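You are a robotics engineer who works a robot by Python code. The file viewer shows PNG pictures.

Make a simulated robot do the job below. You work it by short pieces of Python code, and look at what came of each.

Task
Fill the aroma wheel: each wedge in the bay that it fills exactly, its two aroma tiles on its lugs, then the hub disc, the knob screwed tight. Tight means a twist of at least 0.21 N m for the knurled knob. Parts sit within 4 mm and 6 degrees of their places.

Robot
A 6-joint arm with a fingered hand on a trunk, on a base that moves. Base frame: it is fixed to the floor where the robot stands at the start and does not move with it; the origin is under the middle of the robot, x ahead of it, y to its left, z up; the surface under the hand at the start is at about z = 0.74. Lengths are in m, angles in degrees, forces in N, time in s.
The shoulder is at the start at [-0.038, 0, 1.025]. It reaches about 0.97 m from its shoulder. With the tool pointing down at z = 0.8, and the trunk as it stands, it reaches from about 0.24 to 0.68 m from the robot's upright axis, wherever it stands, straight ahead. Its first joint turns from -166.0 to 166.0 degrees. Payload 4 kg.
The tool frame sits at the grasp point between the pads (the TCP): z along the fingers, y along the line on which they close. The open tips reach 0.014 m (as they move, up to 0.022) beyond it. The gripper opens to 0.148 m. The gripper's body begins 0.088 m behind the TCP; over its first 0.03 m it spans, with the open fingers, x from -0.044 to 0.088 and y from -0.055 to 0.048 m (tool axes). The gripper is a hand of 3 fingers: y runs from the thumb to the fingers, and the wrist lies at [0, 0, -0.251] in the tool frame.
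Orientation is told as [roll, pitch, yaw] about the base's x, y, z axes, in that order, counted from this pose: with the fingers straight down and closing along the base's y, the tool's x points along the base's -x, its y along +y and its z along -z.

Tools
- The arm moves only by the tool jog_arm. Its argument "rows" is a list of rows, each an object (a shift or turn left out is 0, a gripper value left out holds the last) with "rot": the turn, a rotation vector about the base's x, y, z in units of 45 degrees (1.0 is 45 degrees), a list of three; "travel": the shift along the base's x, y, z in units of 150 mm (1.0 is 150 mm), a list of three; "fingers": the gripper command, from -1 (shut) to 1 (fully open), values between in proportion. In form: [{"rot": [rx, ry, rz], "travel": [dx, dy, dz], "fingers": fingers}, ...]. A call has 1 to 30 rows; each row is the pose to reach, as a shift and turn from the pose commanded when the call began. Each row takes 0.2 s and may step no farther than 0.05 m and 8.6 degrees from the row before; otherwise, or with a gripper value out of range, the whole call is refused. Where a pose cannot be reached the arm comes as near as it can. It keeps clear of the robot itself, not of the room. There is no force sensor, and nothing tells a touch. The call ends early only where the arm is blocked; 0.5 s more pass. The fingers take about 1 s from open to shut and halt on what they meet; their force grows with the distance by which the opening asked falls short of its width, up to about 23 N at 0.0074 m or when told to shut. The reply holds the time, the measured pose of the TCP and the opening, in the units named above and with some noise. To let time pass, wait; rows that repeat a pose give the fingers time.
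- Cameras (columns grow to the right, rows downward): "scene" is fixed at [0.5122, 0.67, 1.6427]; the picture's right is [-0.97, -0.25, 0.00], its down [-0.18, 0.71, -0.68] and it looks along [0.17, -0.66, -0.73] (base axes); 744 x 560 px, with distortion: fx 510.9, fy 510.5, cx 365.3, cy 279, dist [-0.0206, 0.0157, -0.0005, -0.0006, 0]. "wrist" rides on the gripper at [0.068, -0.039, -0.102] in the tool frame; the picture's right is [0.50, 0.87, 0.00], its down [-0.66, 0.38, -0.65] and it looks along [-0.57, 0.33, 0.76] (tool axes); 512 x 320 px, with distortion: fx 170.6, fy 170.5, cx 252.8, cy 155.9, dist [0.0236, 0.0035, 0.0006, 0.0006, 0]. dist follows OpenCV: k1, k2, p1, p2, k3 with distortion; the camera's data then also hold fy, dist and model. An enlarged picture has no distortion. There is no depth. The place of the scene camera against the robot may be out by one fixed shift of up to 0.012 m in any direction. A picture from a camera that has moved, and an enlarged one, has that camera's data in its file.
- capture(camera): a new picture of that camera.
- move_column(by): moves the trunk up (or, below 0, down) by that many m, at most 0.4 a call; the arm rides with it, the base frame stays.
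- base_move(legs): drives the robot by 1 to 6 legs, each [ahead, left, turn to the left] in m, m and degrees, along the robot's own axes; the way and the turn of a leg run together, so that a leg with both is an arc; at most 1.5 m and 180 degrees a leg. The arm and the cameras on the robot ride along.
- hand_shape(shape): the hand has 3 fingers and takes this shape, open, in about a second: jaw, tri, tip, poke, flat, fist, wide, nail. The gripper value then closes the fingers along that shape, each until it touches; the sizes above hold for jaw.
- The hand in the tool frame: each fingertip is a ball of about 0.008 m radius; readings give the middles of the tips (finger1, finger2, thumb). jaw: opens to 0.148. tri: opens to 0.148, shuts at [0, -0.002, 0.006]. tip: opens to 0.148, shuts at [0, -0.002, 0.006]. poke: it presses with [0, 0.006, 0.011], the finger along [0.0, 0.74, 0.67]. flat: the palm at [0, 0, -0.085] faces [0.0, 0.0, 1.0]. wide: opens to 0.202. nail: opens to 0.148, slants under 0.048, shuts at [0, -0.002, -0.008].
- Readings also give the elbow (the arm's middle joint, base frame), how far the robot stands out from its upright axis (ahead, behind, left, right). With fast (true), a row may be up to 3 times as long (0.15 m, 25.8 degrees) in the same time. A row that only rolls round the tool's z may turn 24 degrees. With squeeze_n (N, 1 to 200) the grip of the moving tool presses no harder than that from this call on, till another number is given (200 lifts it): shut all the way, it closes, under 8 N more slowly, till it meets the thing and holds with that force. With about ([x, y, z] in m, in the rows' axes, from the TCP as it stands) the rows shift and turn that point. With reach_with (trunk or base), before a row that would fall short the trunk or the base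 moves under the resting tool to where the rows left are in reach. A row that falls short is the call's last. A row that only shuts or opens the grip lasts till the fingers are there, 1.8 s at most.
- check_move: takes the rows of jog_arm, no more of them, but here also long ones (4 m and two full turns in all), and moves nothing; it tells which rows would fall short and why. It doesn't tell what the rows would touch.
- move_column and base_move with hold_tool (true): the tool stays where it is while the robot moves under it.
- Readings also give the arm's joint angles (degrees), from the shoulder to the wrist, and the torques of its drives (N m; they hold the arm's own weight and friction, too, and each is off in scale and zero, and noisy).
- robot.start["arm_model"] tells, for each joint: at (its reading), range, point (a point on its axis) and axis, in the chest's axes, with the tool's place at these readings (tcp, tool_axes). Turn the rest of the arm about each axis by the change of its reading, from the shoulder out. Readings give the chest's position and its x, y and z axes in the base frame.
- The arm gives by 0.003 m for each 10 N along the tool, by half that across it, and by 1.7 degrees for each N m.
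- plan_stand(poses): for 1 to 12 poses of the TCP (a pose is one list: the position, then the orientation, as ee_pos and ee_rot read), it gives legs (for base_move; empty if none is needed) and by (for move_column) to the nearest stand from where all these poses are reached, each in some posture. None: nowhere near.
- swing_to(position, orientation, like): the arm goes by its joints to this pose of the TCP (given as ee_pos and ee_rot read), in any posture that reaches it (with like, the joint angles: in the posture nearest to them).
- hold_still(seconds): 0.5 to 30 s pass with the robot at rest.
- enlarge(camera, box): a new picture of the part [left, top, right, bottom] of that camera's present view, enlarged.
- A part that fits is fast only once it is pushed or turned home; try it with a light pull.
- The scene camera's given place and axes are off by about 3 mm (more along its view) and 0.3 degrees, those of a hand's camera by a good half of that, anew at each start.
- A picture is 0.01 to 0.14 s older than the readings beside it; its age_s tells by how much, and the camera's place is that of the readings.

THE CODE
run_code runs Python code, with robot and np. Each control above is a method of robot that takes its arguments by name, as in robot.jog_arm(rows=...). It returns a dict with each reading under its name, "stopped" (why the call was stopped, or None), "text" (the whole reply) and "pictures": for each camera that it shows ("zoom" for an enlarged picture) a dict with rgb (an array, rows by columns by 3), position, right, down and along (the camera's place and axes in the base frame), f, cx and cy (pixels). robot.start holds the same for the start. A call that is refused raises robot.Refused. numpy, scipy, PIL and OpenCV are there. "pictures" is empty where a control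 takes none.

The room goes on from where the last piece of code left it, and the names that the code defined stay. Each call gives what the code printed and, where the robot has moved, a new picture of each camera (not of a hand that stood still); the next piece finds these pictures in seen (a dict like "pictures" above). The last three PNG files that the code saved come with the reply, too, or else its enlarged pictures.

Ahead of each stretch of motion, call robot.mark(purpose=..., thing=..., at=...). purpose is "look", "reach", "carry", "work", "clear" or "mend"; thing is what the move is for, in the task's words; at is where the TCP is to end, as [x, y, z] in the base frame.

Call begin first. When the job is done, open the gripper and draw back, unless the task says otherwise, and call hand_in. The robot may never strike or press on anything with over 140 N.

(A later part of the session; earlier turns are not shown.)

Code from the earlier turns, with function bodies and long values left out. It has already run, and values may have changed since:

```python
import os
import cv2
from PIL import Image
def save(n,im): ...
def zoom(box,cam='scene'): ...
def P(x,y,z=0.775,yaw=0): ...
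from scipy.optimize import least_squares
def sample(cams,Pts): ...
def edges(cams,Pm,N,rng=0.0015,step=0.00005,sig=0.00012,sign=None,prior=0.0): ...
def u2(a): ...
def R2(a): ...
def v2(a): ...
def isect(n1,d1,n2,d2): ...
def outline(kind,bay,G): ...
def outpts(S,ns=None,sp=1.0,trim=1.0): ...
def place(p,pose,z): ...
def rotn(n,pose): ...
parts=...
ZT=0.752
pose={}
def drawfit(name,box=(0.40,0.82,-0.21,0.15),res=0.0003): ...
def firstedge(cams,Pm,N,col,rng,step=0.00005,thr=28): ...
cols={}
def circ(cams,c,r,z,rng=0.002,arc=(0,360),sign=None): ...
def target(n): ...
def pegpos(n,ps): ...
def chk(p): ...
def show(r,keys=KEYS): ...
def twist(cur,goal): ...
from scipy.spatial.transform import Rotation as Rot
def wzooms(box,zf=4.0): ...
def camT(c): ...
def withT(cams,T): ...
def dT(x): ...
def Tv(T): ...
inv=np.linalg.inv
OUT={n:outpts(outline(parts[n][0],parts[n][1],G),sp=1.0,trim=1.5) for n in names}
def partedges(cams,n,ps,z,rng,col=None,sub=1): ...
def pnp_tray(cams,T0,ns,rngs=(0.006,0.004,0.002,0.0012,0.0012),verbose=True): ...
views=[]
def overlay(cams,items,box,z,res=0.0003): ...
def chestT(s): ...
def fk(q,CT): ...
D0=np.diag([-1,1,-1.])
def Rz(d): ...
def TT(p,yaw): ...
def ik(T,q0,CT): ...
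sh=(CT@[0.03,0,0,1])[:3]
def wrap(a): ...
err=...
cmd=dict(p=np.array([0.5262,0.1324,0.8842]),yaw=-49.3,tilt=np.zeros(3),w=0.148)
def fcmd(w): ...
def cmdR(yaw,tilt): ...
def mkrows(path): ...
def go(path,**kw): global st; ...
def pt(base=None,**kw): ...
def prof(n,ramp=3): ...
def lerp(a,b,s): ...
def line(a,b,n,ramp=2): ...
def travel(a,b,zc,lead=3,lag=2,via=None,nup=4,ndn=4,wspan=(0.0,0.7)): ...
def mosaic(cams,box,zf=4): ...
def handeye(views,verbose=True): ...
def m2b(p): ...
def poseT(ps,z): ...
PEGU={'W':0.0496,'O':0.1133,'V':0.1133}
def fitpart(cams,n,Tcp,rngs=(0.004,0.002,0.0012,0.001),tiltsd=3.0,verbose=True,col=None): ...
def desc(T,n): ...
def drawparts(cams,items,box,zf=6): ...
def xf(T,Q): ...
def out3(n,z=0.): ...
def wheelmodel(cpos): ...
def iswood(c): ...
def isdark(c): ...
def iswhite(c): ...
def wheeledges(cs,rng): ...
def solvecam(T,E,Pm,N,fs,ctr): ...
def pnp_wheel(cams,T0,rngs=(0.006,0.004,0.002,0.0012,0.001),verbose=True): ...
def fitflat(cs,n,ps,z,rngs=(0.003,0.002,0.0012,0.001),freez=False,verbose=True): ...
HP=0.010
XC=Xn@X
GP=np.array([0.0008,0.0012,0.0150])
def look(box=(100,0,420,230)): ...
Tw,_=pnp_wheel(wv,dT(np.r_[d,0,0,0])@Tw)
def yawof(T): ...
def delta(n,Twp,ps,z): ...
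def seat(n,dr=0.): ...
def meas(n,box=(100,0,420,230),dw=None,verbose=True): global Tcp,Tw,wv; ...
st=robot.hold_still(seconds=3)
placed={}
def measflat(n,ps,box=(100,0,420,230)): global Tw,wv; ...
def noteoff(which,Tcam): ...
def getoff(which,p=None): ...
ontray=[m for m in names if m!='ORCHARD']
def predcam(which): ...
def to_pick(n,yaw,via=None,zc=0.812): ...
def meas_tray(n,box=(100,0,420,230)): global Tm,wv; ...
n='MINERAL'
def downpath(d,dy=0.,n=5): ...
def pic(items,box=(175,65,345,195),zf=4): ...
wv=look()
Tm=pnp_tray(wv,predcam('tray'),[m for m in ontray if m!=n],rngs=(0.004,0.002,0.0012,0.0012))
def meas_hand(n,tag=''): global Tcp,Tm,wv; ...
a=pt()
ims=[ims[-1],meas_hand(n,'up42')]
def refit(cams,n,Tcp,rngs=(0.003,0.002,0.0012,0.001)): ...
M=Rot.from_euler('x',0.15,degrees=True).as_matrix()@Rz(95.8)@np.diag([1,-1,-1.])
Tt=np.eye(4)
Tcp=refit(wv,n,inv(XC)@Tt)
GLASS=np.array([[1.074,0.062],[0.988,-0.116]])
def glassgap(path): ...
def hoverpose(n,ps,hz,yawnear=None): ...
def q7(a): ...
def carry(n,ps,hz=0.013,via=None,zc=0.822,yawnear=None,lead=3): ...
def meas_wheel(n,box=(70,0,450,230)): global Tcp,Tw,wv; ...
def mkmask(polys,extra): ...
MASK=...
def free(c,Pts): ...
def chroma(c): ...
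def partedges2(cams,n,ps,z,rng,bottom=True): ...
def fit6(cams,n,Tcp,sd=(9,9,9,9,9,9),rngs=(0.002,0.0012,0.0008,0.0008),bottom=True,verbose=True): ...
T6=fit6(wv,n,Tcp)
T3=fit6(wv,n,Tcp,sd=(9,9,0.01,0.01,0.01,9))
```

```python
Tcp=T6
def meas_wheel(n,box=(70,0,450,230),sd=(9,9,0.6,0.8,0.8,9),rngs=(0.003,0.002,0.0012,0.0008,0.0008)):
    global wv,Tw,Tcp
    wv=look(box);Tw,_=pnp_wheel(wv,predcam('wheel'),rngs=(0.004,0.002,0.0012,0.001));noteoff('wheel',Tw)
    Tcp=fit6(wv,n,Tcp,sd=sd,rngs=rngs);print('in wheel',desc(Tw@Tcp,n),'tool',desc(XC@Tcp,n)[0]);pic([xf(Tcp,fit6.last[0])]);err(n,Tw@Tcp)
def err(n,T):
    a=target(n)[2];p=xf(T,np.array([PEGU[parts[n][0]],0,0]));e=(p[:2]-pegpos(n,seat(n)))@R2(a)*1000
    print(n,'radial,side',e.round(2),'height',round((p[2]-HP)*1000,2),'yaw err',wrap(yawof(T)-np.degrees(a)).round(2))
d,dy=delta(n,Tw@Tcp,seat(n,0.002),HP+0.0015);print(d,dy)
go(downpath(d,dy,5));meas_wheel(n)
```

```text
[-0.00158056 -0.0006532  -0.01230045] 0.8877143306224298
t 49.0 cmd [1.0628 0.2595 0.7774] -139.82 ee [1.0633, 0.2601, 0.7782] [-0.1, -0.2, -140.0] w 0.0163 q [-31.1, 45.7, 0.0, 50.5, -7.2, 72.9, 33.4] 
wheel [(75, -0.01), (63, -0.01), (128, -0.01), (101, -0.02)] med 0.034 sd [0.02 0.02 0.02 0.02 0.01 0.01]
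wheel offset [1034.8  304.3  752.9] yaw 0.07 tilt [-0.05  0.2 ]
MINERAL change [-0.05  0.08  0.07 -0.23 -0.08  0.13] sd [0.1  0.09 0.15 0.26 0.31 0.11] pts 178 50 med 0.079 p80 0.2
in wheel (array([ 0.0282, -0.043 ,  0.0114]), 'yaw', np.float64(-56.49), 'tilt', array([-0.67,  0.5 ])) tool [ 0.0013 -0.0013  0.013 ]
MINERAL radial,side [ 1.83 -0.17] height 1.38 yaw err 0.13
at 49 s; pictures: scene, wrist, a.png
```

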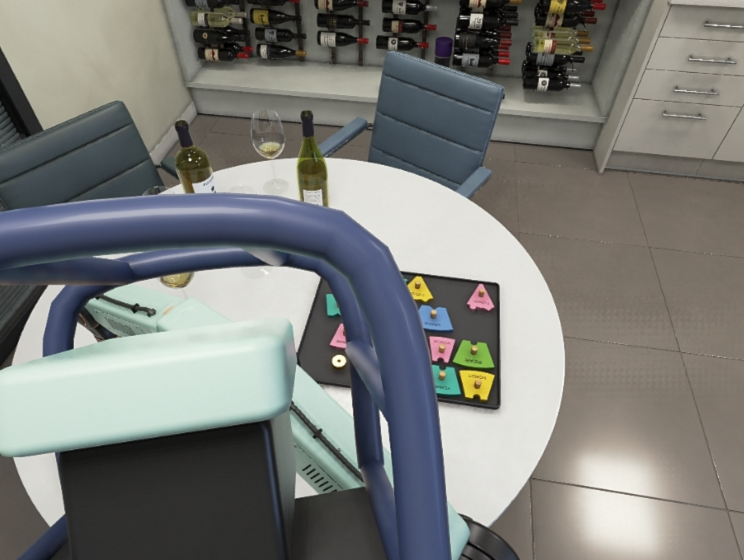

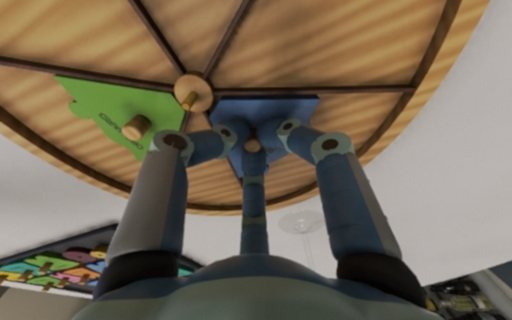

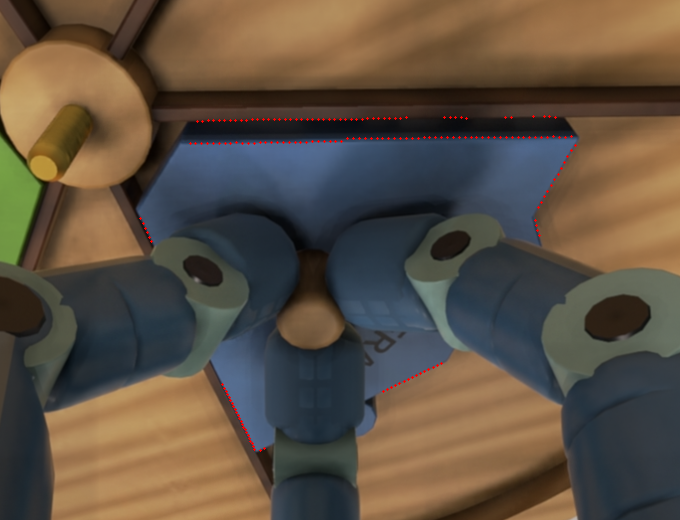

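```python
def measflat(n,ps,box=(70,0,450,230)):
    global wv,Tw
    wv=look(box);Tw,_=pnp_wheel(wv,predcam('wheel'),rngs=(0.004,0.002,0.0012,0.001));noteoff('wheel',Tw)
    T=fit6(wv,n,inv(Tw)@poseT(ps,HP),sd=(9,9,1,1,1,9),bottom=False,rngs=(0.003,0.002,0.0012,0.0008));print('free',desc(Tw@T,n))
    T=fit6(wv,n,inv(Tw)@poseT(np.r_[(Tw@T)[:2,3],np.radians(yawof(Tw@T))],HP),sd=(9,9,.01,.01,.01,9),bottom=False);err(n,Tw@T)
    placed[n]=np.r_[(Tw@T)[:2,3],np.radians(yawof(Tw@T))];pic([xf(T,fit6.last[0])])
d,dy=delta(n,Tw@Tcp,seat(n,-0.0007),HP+0.0006);print(d,dy)
a=pt();b=pt(p=a['p']+d,yaw=a['yaw']+dy)
go(line(a,b,2)+[b,pt(b,w=0.028)]);measflat(n,seat(n))
```

```text
[-0.00125098  0.00220202 -0.00078039] -0.12869823672838265
t 51.0 cmd [1.0616 0.2617 0.7766] -139.95 ee [1.062, 0.2621, 0.7782] [-0.1, -0.2, -140.0] w 0.0279 q [-31.2, 45.3, 0.0, 51.4, -7.2, 72.4, 33.5] 
wheel [(75, -0.01), (59, 0.01), (130, -0.01), (109, -0.03)] med 0.034 sd [0.02 0.02 0.02 0.02 0.01 0.01]
wheel offset [1035.   304.9  752.2] yaw -0.06 tilt [-0.04  0.19]
MINERAL change [-0.24 -0.07  0.48 -0.24 -0.19  0.08] sd [0.18 0.11 0.21 0.39 0.33 0.17] pts 137 0 med 0.017 p80 0.04
free (array([ 0.0271, -0.0413,  0.0105]), 'yaw', np.float64(-56.54), 'tilt', array([-0.3,  0.1]))
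MINERAL change [-0.07 -0.23  0.   -0.   -0.   -0.08] sd [0.05 0.05 0.01 0.01 0.01 0.09] pts 137 0 med 0.035 p80 0.35
MINERAL radial,side [-0.3  -0.29] height 0.0 yaw err 0.0
at 51 s; pictures: scene, wrist, a.png
```

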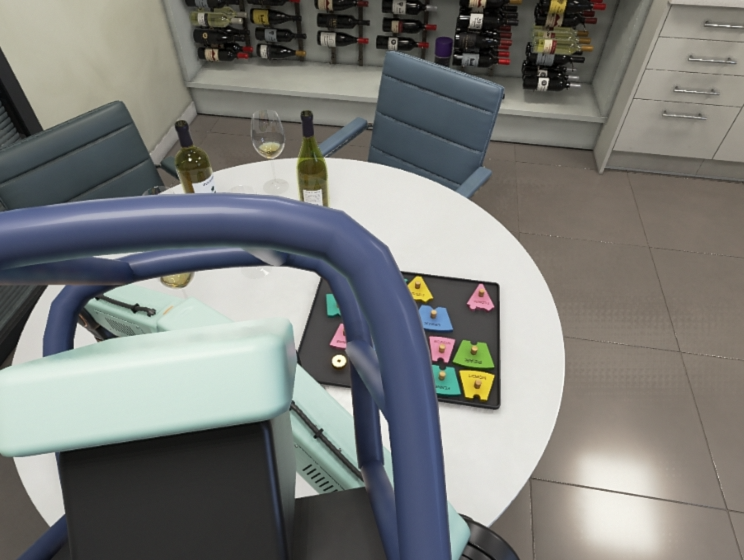

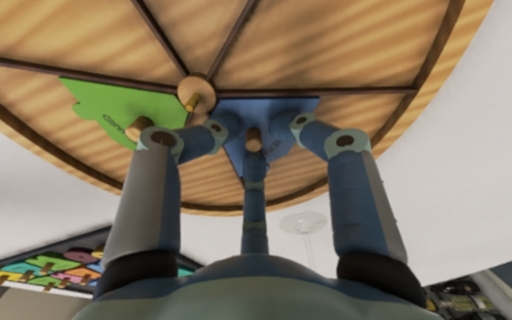

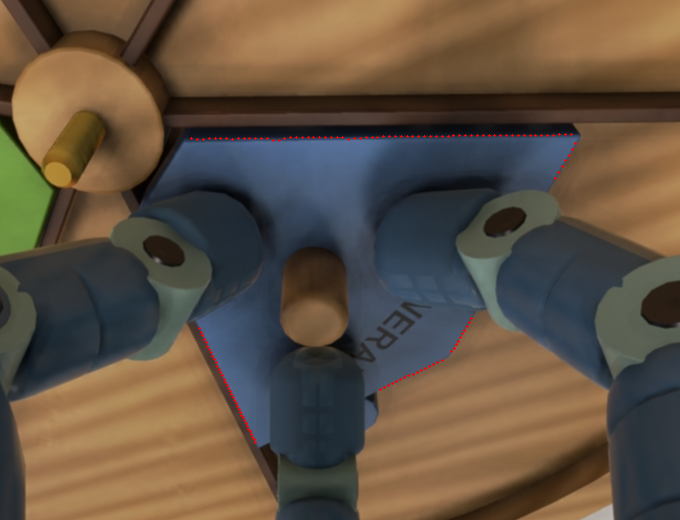

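```python
GP[:]=[0.0006,0.0003,0.0135];ZG=0.7682
def to_pick(n,yaw,via=None,zc=0.812):
    o,_=getoff('tray');p=np.r_[pegpos(n,pose[n]),ZT]+o-Rz(yaw)@D0@GP;p[2]=ZG
    b=pt(p=p+[0,0,0.026],yaw=yaw,w=0.028);path=travel(pt(),b,zc,lead=3,lag=1,via=via,nup=4,ndn=4)
    print('rows',len(path),'glass gap',round(glassgap(path),3),'q7',round(q7(b)));assert glassgap(path)>0.025 and abs(q7(b))<160
    robot.mark(purpose='reach',thing=n+(' wedge' if parts[n][0]=='W' else ' tile'),at=p.tolist())
    go(path);return meas_tray(n)
def traypnp(ns,box=(70,0,450,230)):
    global wv,Tm
    wv=look(box);Tm=pnp_tray(wv,predcam('tray'),ns,rngs=(0.004,0.002,0.0012,0.0012));return Tm
def meas_tray(n):
    global Tcp
    traypnp(ontray);views.append((camT(wv[0]),Tm));noteoff('tray',Tm)
    Tcp=fit6(wv,n,inv(Tm)@poseT(pose[n],ZT),sd=(9,9,.01,.01,.01,9),bottom=False)
    d=xf(Tm@Tcp,np.array([PEGU[parts[n][0]],0,0]))-xf(Tm@inv(XC),GP+[0,0,0.026]);d[2]=ZG-cmd['p'][2];print('to grasp',(d*1000).round(1));return d
def grasp(n,d):
    global Tcp
    assert np.linalg.norm(d[:2])<0.005
    Tcp=inv(dT(np.r_[d,0,0,0])@Tm)@Tm@Tcp
    path=downpath(d,0,5);b=pt(path[-1],w=0.007);go(path+[b,b,b]);print(st['fingertips'])
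    global wv
    wv=look((150,30,370,215));Tcp=fit6(wv,n,Tcp,sd=(9,9,1,1,1,9),rngs=(0.004,0.003,0.002,0.0012,0.0008));print('tool',desc(XC@Tcp,n));pic([xf(Tcp,fit6.last[0])])
n='CITRUS';d=to_pick(n,-115.);grasp(n,d)
```

```text
rows 21 glass gap 0.039 q7 -50
t 55.6 cmd [ 0.5921 -0.1434  0.7942] -115.0 ee [0.5924, -0.1436, 0.7951] [0.0, -0.1, -114.8] w 0.0287 q [28.0, 39.6, 0.0, 58.9, 6.4, 70.1, -54.0] 
n 428 med 0.05
tray offset [-3.5 -6.2  1.3] yaw -0.22 tilt [0.01 0.05]
CITRUS change [ 0.13 -0.13  0.   -0.    0.    0.04] sd [0.04 0.05 0.01 0.01 0.01 0.07] pts 152 0 med 0.073 p80 0.24
to grasp [  0.4   0.4 -26. ]
t 58.2 cmd [ 0.5925 -0.1431  0.7682] -115.0 ee [0.5926, -0.1412, 0.7689] [0.0, -0.1, -114.8] w 0.0183 q [27.8, 40.8, 0.0, 60.9, 6.5, 66.7, -54.1] 
[[0.0106, 0.0055, 0.0033], [-0.0095, 0.0051, 0.0036], [-0.0001, -0.0128, 0.0035]]
CITRUS change [ 1.81  0.19  1.75 -0.62  1.55 -1.78] sd [0.06 0.06 0.17 0.35 0.28 0.13] pts 163 57 med 0.037 p80 0.09
tool (array([ 0.0021, -0.0008,  0.0131]), 'yaw', np.float64(-27.93), 'tilt', array([1.33, 1.05]))
at 58 s; pictures: scene, wrist, a.png
```

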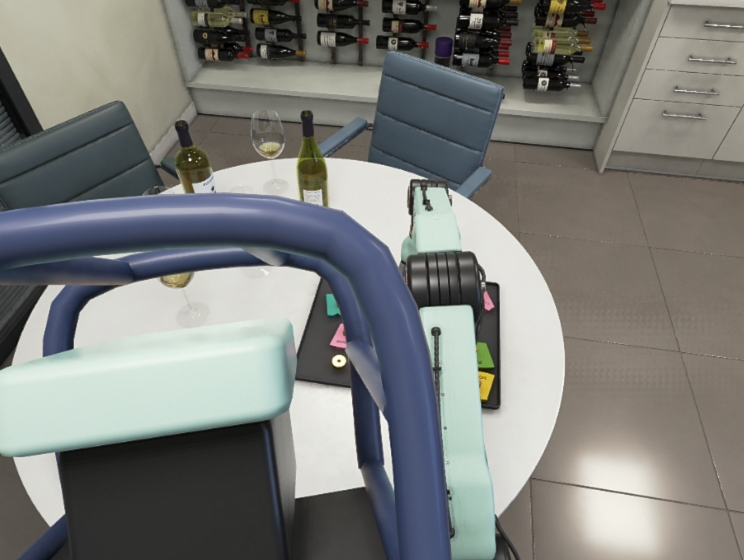

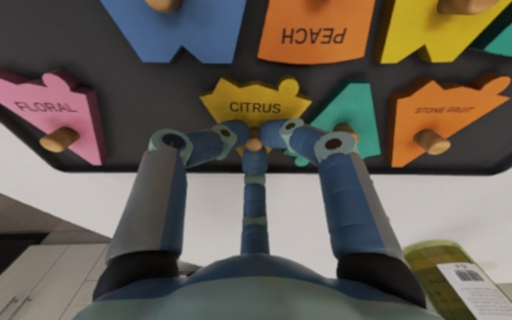

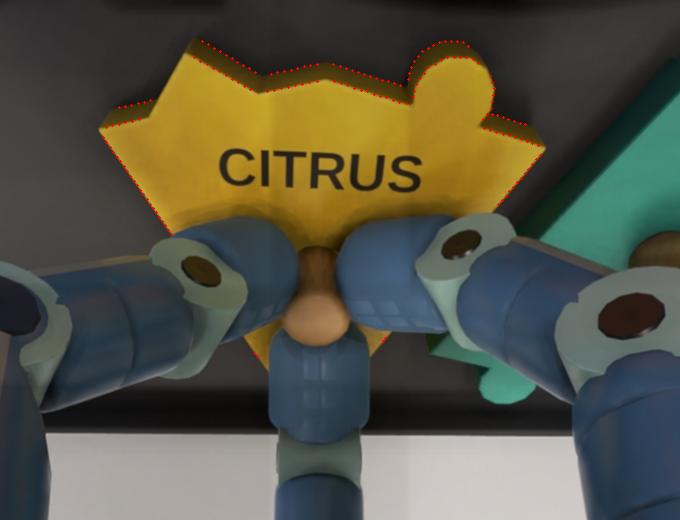

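```python
robot.mark(purpose='carry',thing='CITRUS wedge',at=[1.006,0.347,0.777])
a=pt();go(line(a,pt(p=a['p']+[0,0,0.042]),6,3))
wv=look((150,30,370,215));T2=fit6(wv,n,Tcp,sd=(9,9,1,1,1,9),rngs=(0.003,0.002,0.0012,0.0008));print('tool',desc(XC@T2,n))
assert st['grip_width']>0.012 and desc(XC@T2,n)[0][2]<0.0145
Tcp=T2
carry(n,seat(n,0.003),lead=1);meas_wheel(n)
```

```text
t 59.9 cmd [ 0.5925 -0.1431  0.8102] -115.0 ee [0.5924, -0.1428, 0.8081] [0.0, -0.1, -114.8] w 0.0144 q [28.1, 38.7, 0.0, 58.2, 6.4, 71.5, -53.8] 
CITRUS change [ 0.51  0.25 -0.11  0.05  0.37  0.38] sd [0.29 0.46 0.97 0.98 0.82 0.51] pts 41 24 med 0.252 p80 0.62
tool (array([ 0.0024, -0.0012,  0.0133]), 'yaw', np.float64(-28.3), 'tilt', array([1.46, 1.4 ]))
rows 21 glass gap 0.115 q7 -19
t 64.8 cmd [1.0078 0.346  0.7889] -84.94 ee [1.0078, 0.3455, 0.7893] [0.0, 0.0, -85.2] w 0.0067 q [-37.6, 31.2, 0.0, 78.1, -9.2, 60.7, -12.7] 
wheel [(122, -0.01), (74, -0.04), (237, -0.02), (201, -0.04)] med 0.048 sd [0.02 0.02 0.02 0.01 0.01 0.01]
wheel offset [1035.4  305.6  753. ] yaw 0.09 tilt [-0.07  0.03]
CITRUS change [-1.   -2.05 -0.67 -0.09 -0.4   0.71] sd [0.12 0.16 0.25 0.68 0.49 0.28] pts 68 29 med 0.112 p80 0.35
in wheel (array([-0.0268,  0.0429,  0.0221]), 'yaw', np.float64(123.99), 'tilt', array([-0.96, -1.4 ])) tool [0.0025 0.0011 0.0139]
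CITRUS radial,side [ 0.99 -1.27] height 12.07 yaw err 0.61
at 65 s; pictures: scene, wrist, a.png
```

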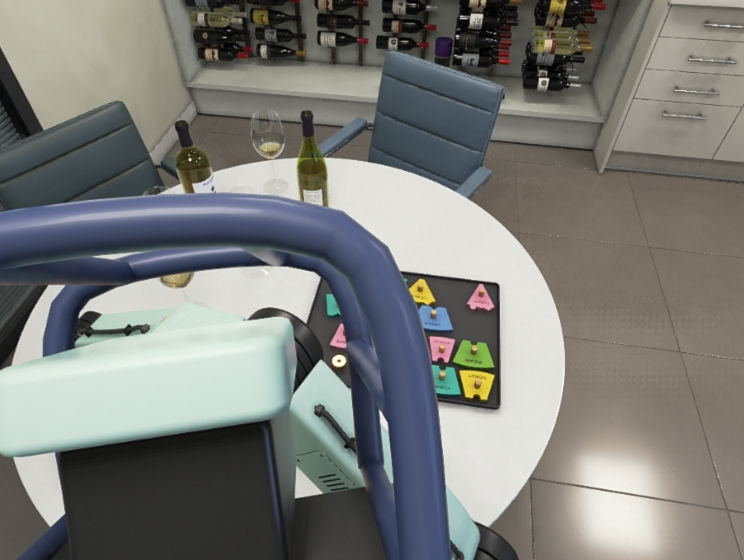

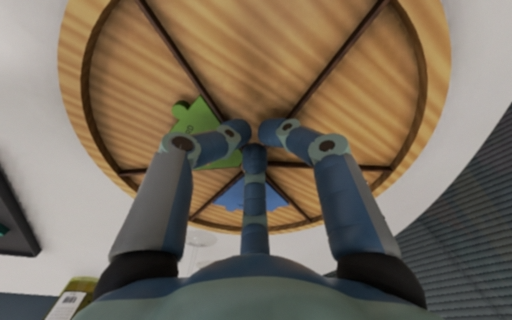

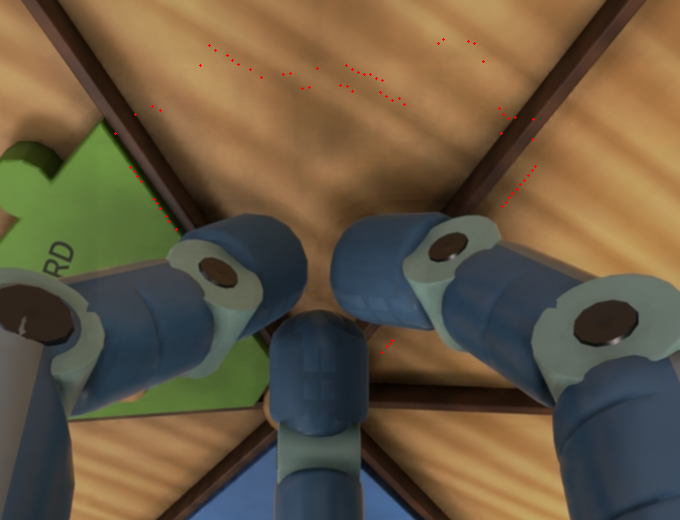

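```python
ontray.append('CITRUS')
import glob
fs=sorted(glob.glob('pics/*'));print(len(fs),[os.path.basename(f) for f in fs[-50:]])
cz=zoom([390,262,470,322]);save('b.png',overlay([cz],[place(OUT[m][0],pose[m],ZT) for m in ('CITRUS','CHALK','HERBAL')],(0.52,0.68,-0.19,-0.05),ZT,0.0003))
```

```text
766 ['533_wrist.json', '533_wrist.png', '535_zoom.json', '535_zoom.png', '536_zoom.json', '536_zoom.png', '537_zoom.json', '537_zoom.png', '538_zoom.json', '538_zoom.png', '539_zoom.json', '539_zoom.png', '540_zoom.json', '540_zoom.png', '542_zoom.json', '542_zoom.png', '543_zoom.json', '543_zoom.png', '544_zoom.json', '544_zoom.png', '545_zoom.json', '545_zoom.png', '546_zoom.json', '546_zoom.png', '547_zoom.json', '547_zoom.png', '548_zoom.json', '548_zoom.png', '549_zoom.json', '549_zoom.png', '550_zoom.json', '550_zoom.png', '551_zoom.json', '551_zoom.png', '552_zoom.json', '552_zoom.png', '553_zoom.json', '553_zoom.png', '554_zoom.json', '554_zoom.png', '555_zoom.json', '555_zoom.png', '556_zoom.json', '556_zoom.png', '557_zoom.json', '557_zoom.png', '558_scene.json', '558_scene.png', '558_wrist.json', '558_wrist.png']
at 65 s; pictures: b.png
```

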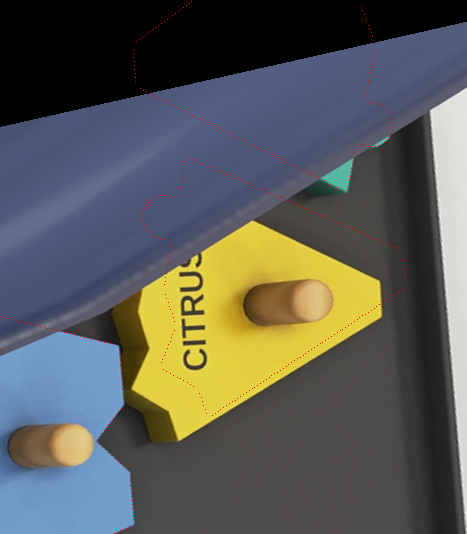

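```python
import json
def load(i):
    j=json.load(open(f'pics/{i:03d}_zoom.json'));c={k:(np.array(v) if isinstance(v,list) else v) for k,v in j.items()};c['rgb']=np.array(Image.open(f'pics/{i:03d}_zoom.png').convert('RGB'));return c
ids=sorted(int(os.path.basename(f)[:-9]) for f in fs if f.endswith('_zoom.png'))
A=[load(i) for i in ids if 526<i<533];B=[load(i) for i in range(535,541)]
save('a.png',np.hstack([mosaic(c,[175,55,345,195],3.5)[0] for c in (A,B)]))
```

```text
at 65 s; pictures: a.png
```

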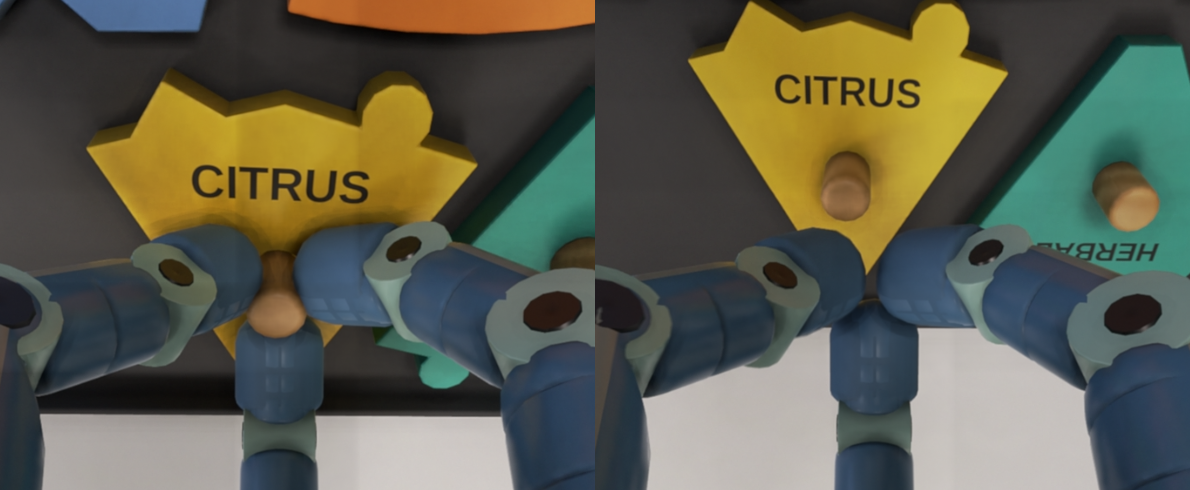

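```python
n='CITRUS';th=pose[n][2]
ps,z,ob=fitflat([cz],n,np.r_[np.array([0.5885,-0.1304])-0.0496*v2(th),th],ZT,rngs=(0.004,0.003,0.002,0.001));pose[n]=ps
GP[:]=[0.0006,0.0005,0.0150];ZG=0.7694
o,_=getoff('tray');p=np.r_[pegpos(n,pose[n]),ZT]+o-Rz(-115)@D0@GP;p[2]=ZG
robot.mark(purpose='mend',thing='CITRUS wedge',at=p.tolist())
go(travel(pt(),pt(p=p+[0,0,0.026],yaw=-115.,w=0.028),0.812,lead=1,lag=1,nup=3,ndn=4))
d=meas_tray(n)
Tcp=inv(dT(np.r_[d,0,0,0])@Tm)@Tm@Tcp
path=downpath(d,0,5);b=pt(path[-1],w=0.0);go(path+[b],squeeze_n=4);print(st['fingertips'])
def hand(n,tag=''):
    global wv,Tcp
    wv=look((150,30,370,215));Tcp=fit6(wv,n,Tcp,sd=(9,9,2,2,2,9),rngs=(0.004,0.003,0.002,0.0012,0.0008));print(tag,'tool',desc(XC@Tcp,n))
    return np.clip(mosaic(wv,[195,100,320,180],4)[0]*1.3,0,255).astype(np.uint8)
ims=[hand(n,'shut')];save('a.png',np.hstack(ims))
```

```text
CITRUS pts 156 med 0.037 sd [0.01 0.02 0.02 0.  ] peg [ 588.6  -129.08] yaw 93.02 z 752.0
t 68.9 cmd [ 0.5842 -0.1358  0.7954] -115.0 ee [0.5828, -0.1354, 0.7945] [0.1, 0.1, -114.6] w 0.0274 q [28.7, 37.9, 0.0, 62.3, 6.8, 68.4, -55.2] 
n 452 med 0.064
tray offset [-3.1 -6.   3. ] yaw -0.46 tilt [ 0.1  -0.12]
CITRUS change [-0.01 -0.13  0.   -0.    0.    0.01] sd [0.04 0.05 0.01 0.01 0.01 0.07] pts 151 0 med 0.078 p80 0.23
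to grasp [  0.7   0.3 -26. ]
t 71.5 cmd [ 0.5848 -0.1355  0.7694] -115.0 ee [0.5853, -0.1355, 0.7701] [0.1, 0.0, -115.2] w 0.0076 q [28.4, 39.3, 0.0, 63.9, 6.9, 65.5, -54.7] 
[[0.0115, 0.0076, 0.0061], [-0.0119, 0.0064, 0.0057], [-0.0003, -0.01, 0.0059]]
CITRUS change [-0.75 -2.2  -0.04 -0.79  1.07  0.5 ] sd [0.06 0.06 0.18 0.35 0.29 0.14] pts 162 56 med 0.037 p80 0.08
shut tool (array([0.001 , 0.0028, 0.0145]), 'yaw', np.float64(-28.06), 'tilt', array([1.13, 0.72]))
at 72 s; pictures: scene, wrist, a.png
```

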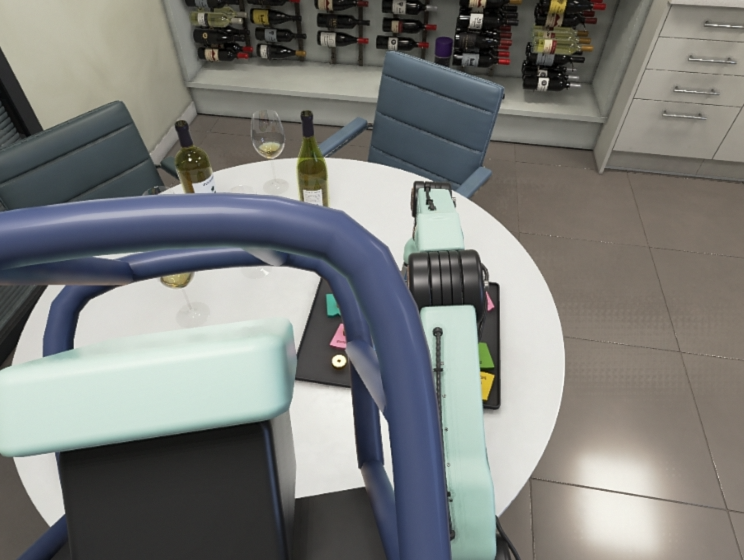

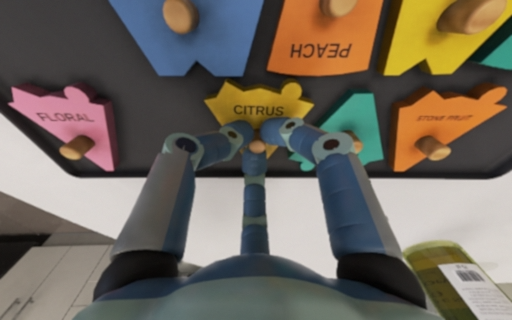

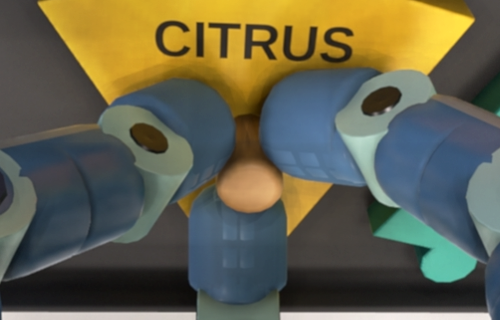

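```python
a=pt();go(line(a,pt(p=a['p']+[0,0,0.004]),3));print(st['fingertips']);ims=[hand(n,'up4')]
st=robot.hold_still(seconds=2);print(st['grip_width'],st['fingertips']);ims.append(hand(n,'+2s'));save('a.png',np.hstack(ims))
```

```text
t 72.6 cmd [ 0.5848 -0.1355  0.7734] -115.0 ee [0.5847, -0.1338, 0.7737] [0.1, 0.0, -115.2] w 0.0083 q [28.4, 38.9, 0.0, 64.1, 6.9, 65.7, -54.8] 
[[0.0118, 0.0062, 0.0051], [-0.0119, 0.0042, 0.0055], [0.0009, -0.0084, 0.0049]]
CITRUS change [-1.39 -2.69 -4.19  0.75 -0.05  0.66] sd [0.06 0.06 0.19 0.35 0.29 0.14] pts 164 56 med 0.036 p80 0.08
up4 tool (array([0.001 , 0.0059, 0.0186]), 'yaw', np.float64(-28.72), 'tilt', array([0.45, 1.03]))
0.0096 [[0.0118, 0.0062, 0.0051], [-0.012, 0.0053, 0.0053], [0.0005, -0.0068, 0.0042]]
CITRUS change [ 0.04 -0.26 -0.01  0.01 -0.07  0.15] sd [0.06 0.06 0.19 0.35 0.29 0.13] pts 163 56 med 0.035 p80 0.08
+2s tool (array([0.0012, 0.0061, 0.0186]), 'yaw', np.float64(-28.86), 'tilt', array([0.41, 0.98]))
at 75 s; pictures: scene, wrist, a.png
```

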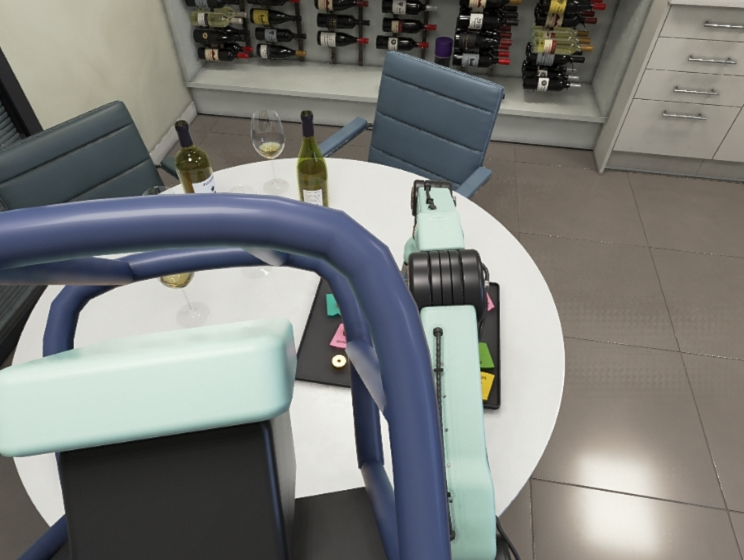

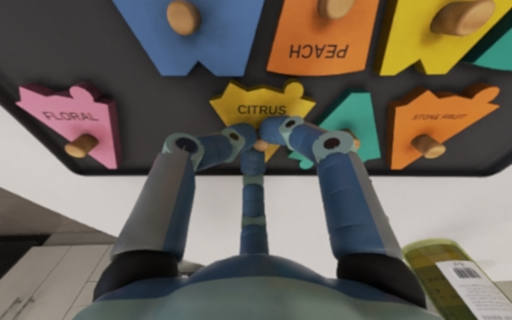

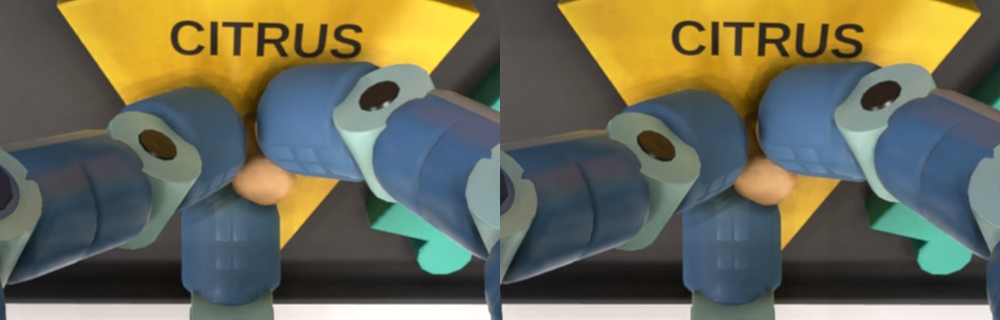

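```python
def regrip(n,gp):
    pk=xf(XC@Tcp,np.array([PEGU[parts[n][0]],0,0]));return Rz(cmd['yaw'])@D0@(pk-np.array(gp)),pk
d,pk=regrip(n,[0.0006,-0.0048,0.0146]);print(d,pk)
a=pt(w=0.030);b=pt(a,p=a['p']+d)
go([a]+line(a,b,3)+[b,pt(b,w=0.0)],squeeze_n=7);print(st['fingertips'])
Tcp=inv(XC)@dT(np.r_[np.array([0.0006,-0.002,0.0146])-pk,0,0,0])@XC@Tcp
ims=[hand(n,'shut')];save('a.png',np.hstack(ims))
```

```text
[ 0.01016228 -0.00411044 -0.00399307] [0.00116944 0.00614729 0.01859307]
t 78.0 cmd [ 0.595  -0.1396  0.7694] -115.0 ee [0.5947, -0.1393, 0.7703] [0.1, 0.0, -115.2] w 0.0102 q [27.5, 40.3, 0.0, 61.8, 6.7, 66.5, -53.7] 
[[0.0113, 0.0058, 0.006], [-0.0106, 0.0061, 0.0059], [-0.0002, -0.0118, 0.0051]]
CITRUS change [-0.46 -2.17  0.17 -0.39  0.3   1.97] sd [0.06 0.06 0.18 0.33 0.29 0.13] pts 170 56 med 0.035 p80 0.07
shut tool (array([0.0013, 0.0001, 0.0144]), 'yaw', np.float64(-30.84), 'tilt', array([0.9 , 1.05]))
at 78 s; pictures: scene, wrist, a.png
```

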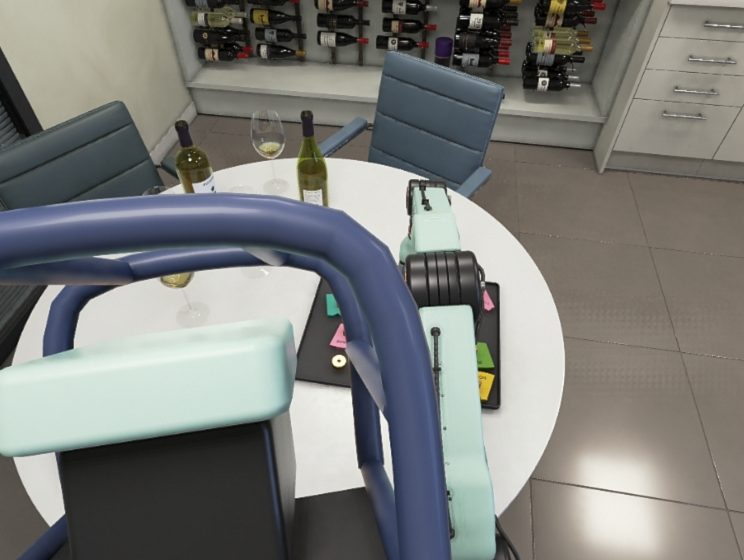

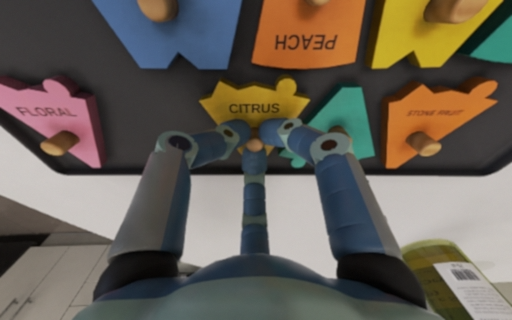

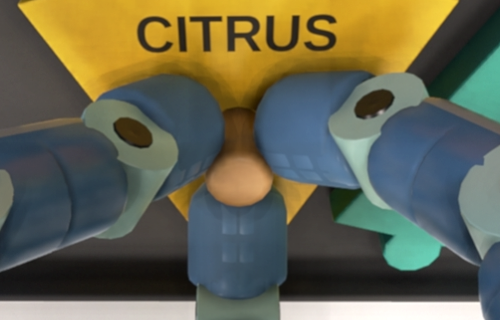

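```python
a=pt();go(line(a,pt(p=a['p']+[0,0,0.004]),3));print(st['fingertips']);ims=[hand(n,'up4')]
st=robot.hold_still(seconds=2);print(st['grip_width'],st['fingertips']);ims.append(hand(n,'+2s'));save('a.png',np.hstack(ims))
```

```text
t 78.8 cmd [ 0.595  -0.1396  0.7734] -115.0 ee [0.5941, -0.1393, 0.7736] [0.1, 0.0, -115.2] w 0.0102 q [27.5, 40.1, 0.0, 61.6, 6.6, 66.9, -53.7] 
[[0.0113, 0.0058, 0.006], [-0.0106, 0.0061, 0.0059], [-0.0002, -0.0118, 0.0051]]
CITRUS change [ 0.   -0.02 -0.   -0.05 -0.02 -0.01] sd [0.06 0.06 0.18 0.33 0.29 0.13] pts 170 56 med 0.033 p80 0.07
up4 tool (array([0.0013, 0.0001, 0.0144]), 'yaw', np.float64(-30.83), 'tilt', array([0.94, 1.01]))
0.0102 [[0.0113, 0.0058, 0.006], [-0.0106, 0.0061, 0.0059], [-0.0002, -0.0118, 0.0051]]
CITRUS change [-0.   -0.    0.    0.01  0.01 -0.  ] sd [0.05 0.06 0.18 0.33 0.28 0.13] pts 170 56 med 0.031 p80 0.07
+2s tool (array([0.0013, 0.0001, 0.0144]), 'yaw', np.float64(-30.83), 'tilt', array([0.94, 1.02]))
at 81 s; pictures: scene, wrist, a.png
```

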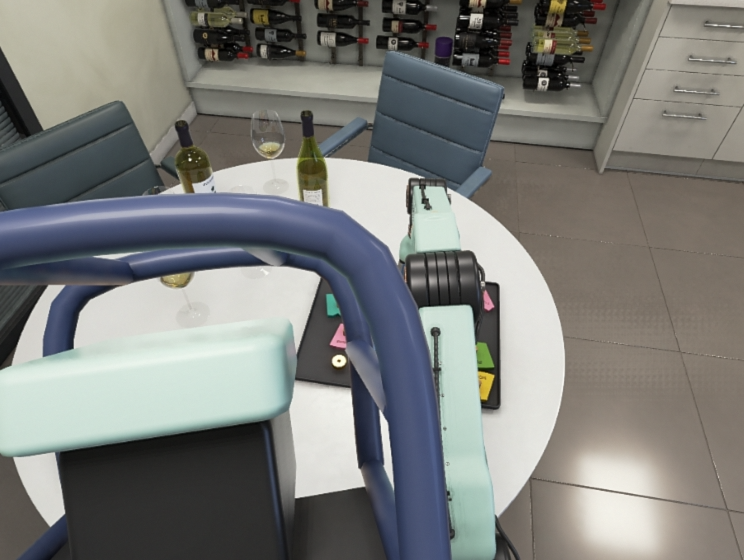

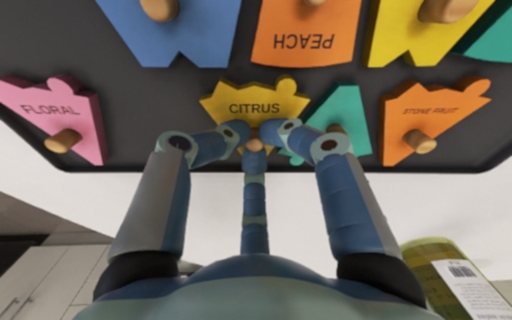

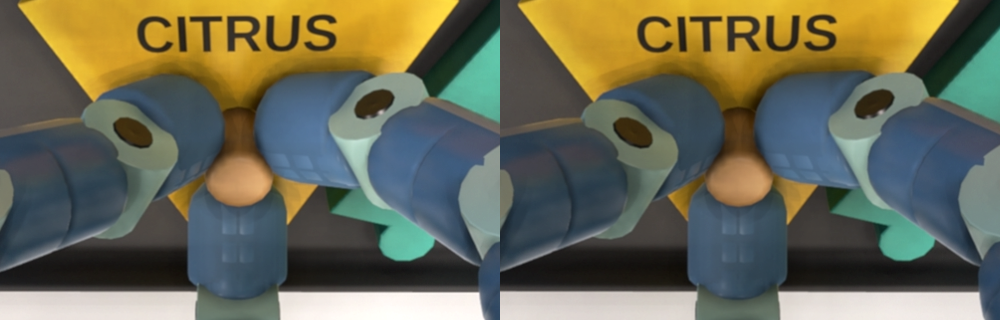

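```python
def held(n,tol=0.001):
    global Tcp
    u=np.array([PEGU[parts[n][0]],0,0]);old=xf(Tcp,u);im=hand(n,'check')
    ok=np.linalg.norm(xf(Tcp,u)-old)<tol and len(fit6.last[1])>70 and np.median(abs(fit6.last[1]))<0.12
    if not ok: save('a.png',im)
    return ok
robot.mark(purpose='carry',thing='CITRUS wedge',at=[1.006,0.347,0.777])
a=pt();go(line(a,pt(p=a['p']+[0,0,0.038]),6,3))
assert held(n)
carry(n,seat(n,0.003),lead=1);meas_wheel(n)
```

```text
t 82.3 cmd [ 0.595  -0.1396  0.8114] -115.0 ee [0.5959, -0.139, 0.8086] [0.1, 0.0, -115.2] w 0.0102 q [27.8, 38.5, 0.0, 58.6, 6.5, 71.5, -53.4] 
CITRUS change [ 0.09  0.05 -0.11 -0.14  0.08  0.94] sd [0.06 0.06 0.18 0.33 0.29 0.13] pts 167 55 med 0.027 p80 0.07
check tool (array([0.0013, 0.    , 0.0145]), 'yaw', np.float64(-31.77), 'tilt', array([1.1 , 1.01]))
rows 21 glass gap 0.116 q7 -15
t 86.8 cmd [1.0063 0.3471 0.7902] -88.37 ee [1.004, 0.3475, 0.793] [-0.1, -0.1, -88.3] w 0.0122 q [-37.7, 30.5, 0.0, 78.9, -9.1, 60.4, -9.3] 
wheel [(114, -0.0), (96, -0.02), (228, -0.02), (216, -0.05)] med 0.051 sd [0.02 0.02 0.02 0.01 0.01 0.01]
wheel offset [1037.   304.9  752.2] yaw -0.1 tilt [ 0.06 -0.  ]
CITRUS change [-0.59 -0.23  0.28  0.87  0.29 -0.32] sd [0.05 0.06 0.16 0.3  0.27 0.12] pts 170 56 med 0.034 p80 0.06
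in wheel (array([-0.0302,  0.0432,  0.0238]), 'yaw', np.float64(123.19), 'tilt', array([-1.63, -0.57])) tool [0.0009 0.0006 0.0142]
CITRUS radial,side [3.09 1.45] height 13.76 yaw err -0.19
at 87 s; pictures: scene, wrist, a.png
```

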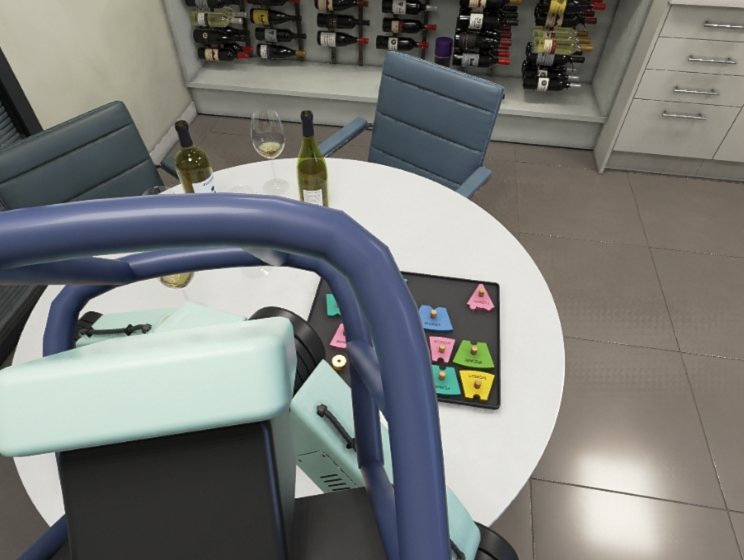

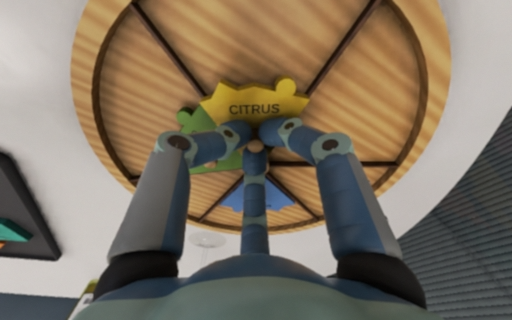

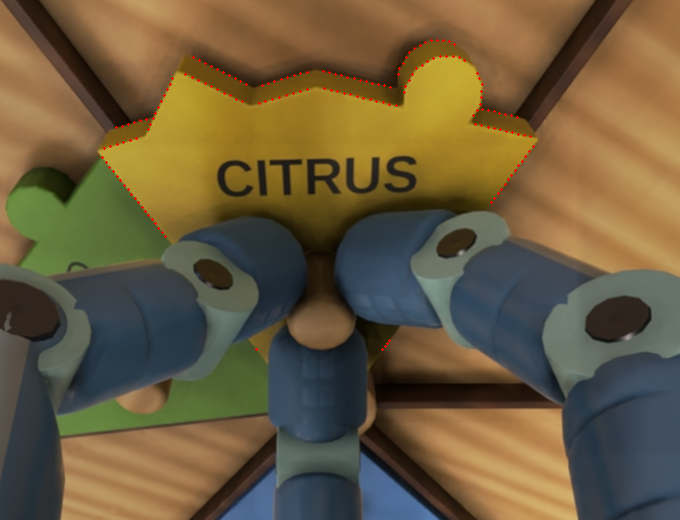

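```python
def put_wedge(n):
    d,dy=delta(n,Tw@Tcp,seat(n,0.0025),HP+0.0018);assert np.linalg.norm(d[:2])<0.006 and abs(dy)<6
    go(downpath(d,dy,5));meas_wheel(n)
    T=Tw@Tcp;d,dy=delta(n,T,seat(n,-0.0007),HP+0.0005);assert abs(d[2])<0.003 and np.linalg.norm(d[:2])<0.006,d
    a=pt();b=pt(p=a['p']+d,yaw=a['yaw']+dy)
    go(line(a,b,2)+[b,pt(b,w=0.028)]);measflat(n,seat(n))
put_wedge(n)
```

```text
t 88.0 cmd [1.0078 0.3474 0.7783] -88.18 ee [1.0079, 0.3477, 0.7786] [0.0, -0.1, -88.3] w 0.0122 q [-37.6, 31.8, 0.0, 78.8, -9.2, 59.4, -9.3] 
wheel [(106, 0.04), (48, -0.06), (238, -0.03), (204, -0.04)] med 0.045 sd [0.02 0.02 0.02 0.01 0.01 0.01]
wheel offset [1035.4  305.2  752.3] yaw 0.08 tilt [ 0.09 -0.01]
CITRUS change [ 0.12  0.05  0.28  0.27 -0.    0.33] sd [0.05 0.06 0.17 0.3  0.28 0.13] pts 165 56 med 0.027 p80 0.09
in wheel (array([-0.0272,  0.0433,  0.012 ]), 'yaw', np.float64(123.52), 'tilt', array([-1.75, -0.35])) tool [0.001  0.0004 0.014 ]
CITRUS radial,side [ 1.49 -1.08] height 2.04 yaw err 0.14
t 89.9 cmd [1.0081 0.345  0.7767] -88.32 ee [1.0088, 0.3466, 0.7774] [0.0, -0.1, -88.3] w 0.0322 q [-37.4, 32.1, 0.0, 78.5, -9.1, 59.3, -9.5] 
wheel [(95, 0.03), (38, -0.07), (230, -0.03), (194, -0.04)] med 0.041 sd [0.02 0.03 0.02 0.01 0.01 0.01]
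wheel offset [1035.1  304.7  752.5] yaw -0.06 tilt [ 0.09 -0.03]
CITRUS change [ 0.42 -0.42  0.18 -0.12  0.12  0.04] sd [0.08 0.05 0.12 0.25 0.18 0.09] pts 127 0 med 0.019 p80 0.04
free (array([-0.0272,  0.042 ,  0.0102]), 'yaw', np.float64(123.42), 'tilt', array([-0.04, -0.17]))
CITRUS change [-0.06  0.    0.   -0.    0.   -0.03] sd [0.04 0.05 0.01 0.01 0.01 0.07] pts 117 0 med 0.052 p80 0.09
CITRUS radial,side [ 0.37 -0.41] height 0.0 yaw err 0.01
at 90 s; pictures: scene, wrist, a.png
```

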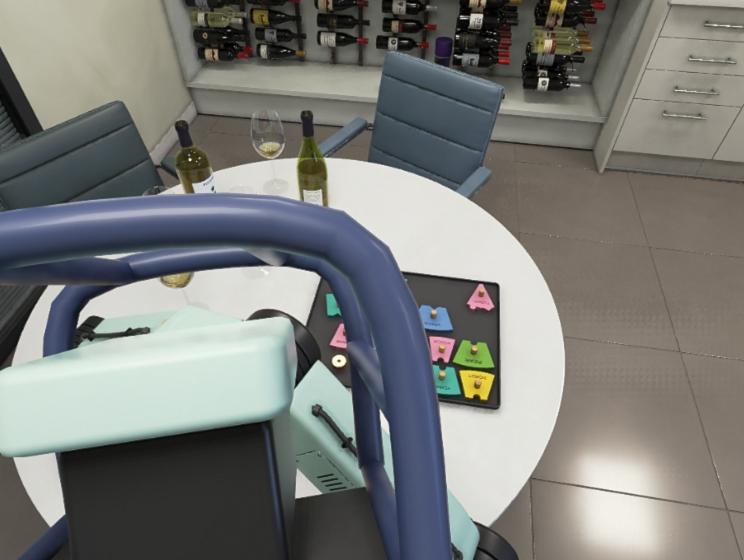

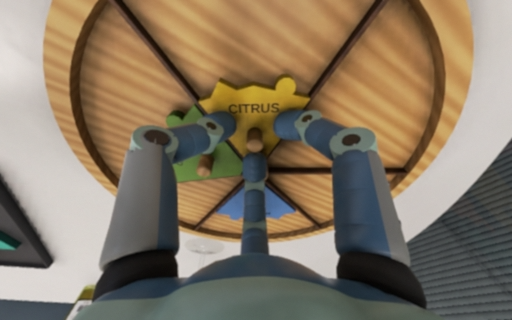

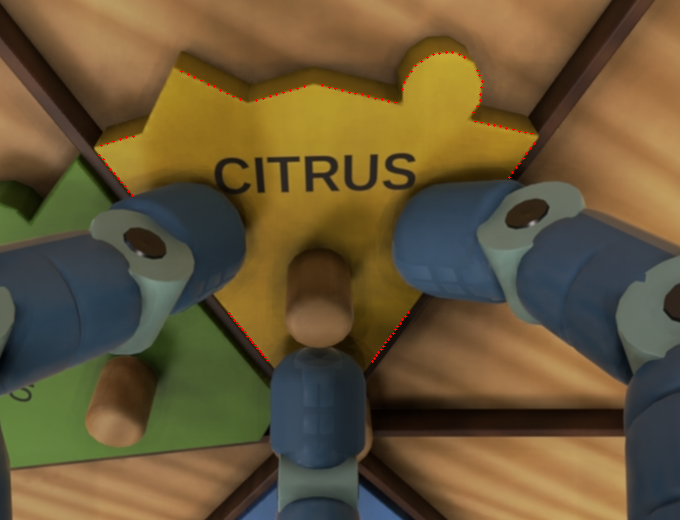

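```python
cs=withT(wv,Tw)
for m in ('CITRUS','ORCHARD'):
    E,Pm,N,isb=partedges2(cs,m,placed[m],0.0101,0.0008)
    r=((E-Pm)*N).sum(1)*1000;sl=((cs[0]['position']-Pm)*N).sum(1)/cs[0]['position'][2]
    print(m,'top',np.percentile(r[~isb],[10,50,90]).round(2),'bottom',np.percentile(r[isb],[10,50,90]).round(2),'slope',np.median(sl[isb]).round(2))
for bt in (True,False):
    T=fit6(wv,n,inv(Tw)@poseT(placed[n],HP),sd=(9,9,2,2,2,9),bottom=bt);print(desc(Tw@T,n))
B=[load(i) for i in sorted(int(os.path.basename(f)[:-9]) for f in glob.glob('pics/*_zoom.png'))[-32:-16]]
w0=cmd['w'];cmd['w']=0.
for bt in (True,False):
    T=fit6(B,n,Tcp,sd=(9,9,2,2,2,9),bottom=bt);print(desc(XC@T,n))
cmd['w']=w0
```

```text
CITRUS top [-0.02  0.04  0.09] bottom [-0.18 -0.12 -0.08] slope 0.3
ORCHARD top [-0.35 -0.06  0.16] bottom [-0.06  0.15  0.3 ] slope 0.58
CITRUS change [-0.09  0.01  0.03 -0.14  0.34  0.04] sd [0.06 0.05 0.12 0.27 0.18 0.08] pts 183 56 med 0.05 p80 0.08
(array([-0.0271,  0.0419,  0.01  ]), 'yaw', np.float64(123.43), 'tilt', array([-0.21, -0.3 ]))
CITRUS change [ 0.06 -0.    0.18 -0.13  0.13  0.03] sd [0.08 0.05 0.12 0.26 0.19 0.09] pts 127 0 med 0.018 p80 0.05
(array([-0.0272,  0.042 ,  0.0102]), 'yaw', np.float64(123.43), 'tilt', array([-0.04, -0.18]))
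CITRUS change [ 0.   -0.    0.03  0.04  0.04 -0.01] sd [0.05 0.06 0.18 0.32 0.3  0.13] pts 165 56 med 0.029 p80 0.08
(array([0.001 , 0.0004, 0.0139]), 'yaw', np.float64(-31.78), 'tilt', array([0.27, 1.9 ]))
CITRUS change [ 0.1   0.04 -0.12  0.05 -0.65 -0.05] sd [0.09 0.07 0.14 0.34 0.34 0.13] pts 103 0 med 0.013 p80 0.04
(array([0.0011, 0.0004, 0.0141]), 'yaw', np.float64(-31.73), 'tilt', array([-0.1 ,  1.32]))
at 90 s; pictures: none, as the robot has not moved
```

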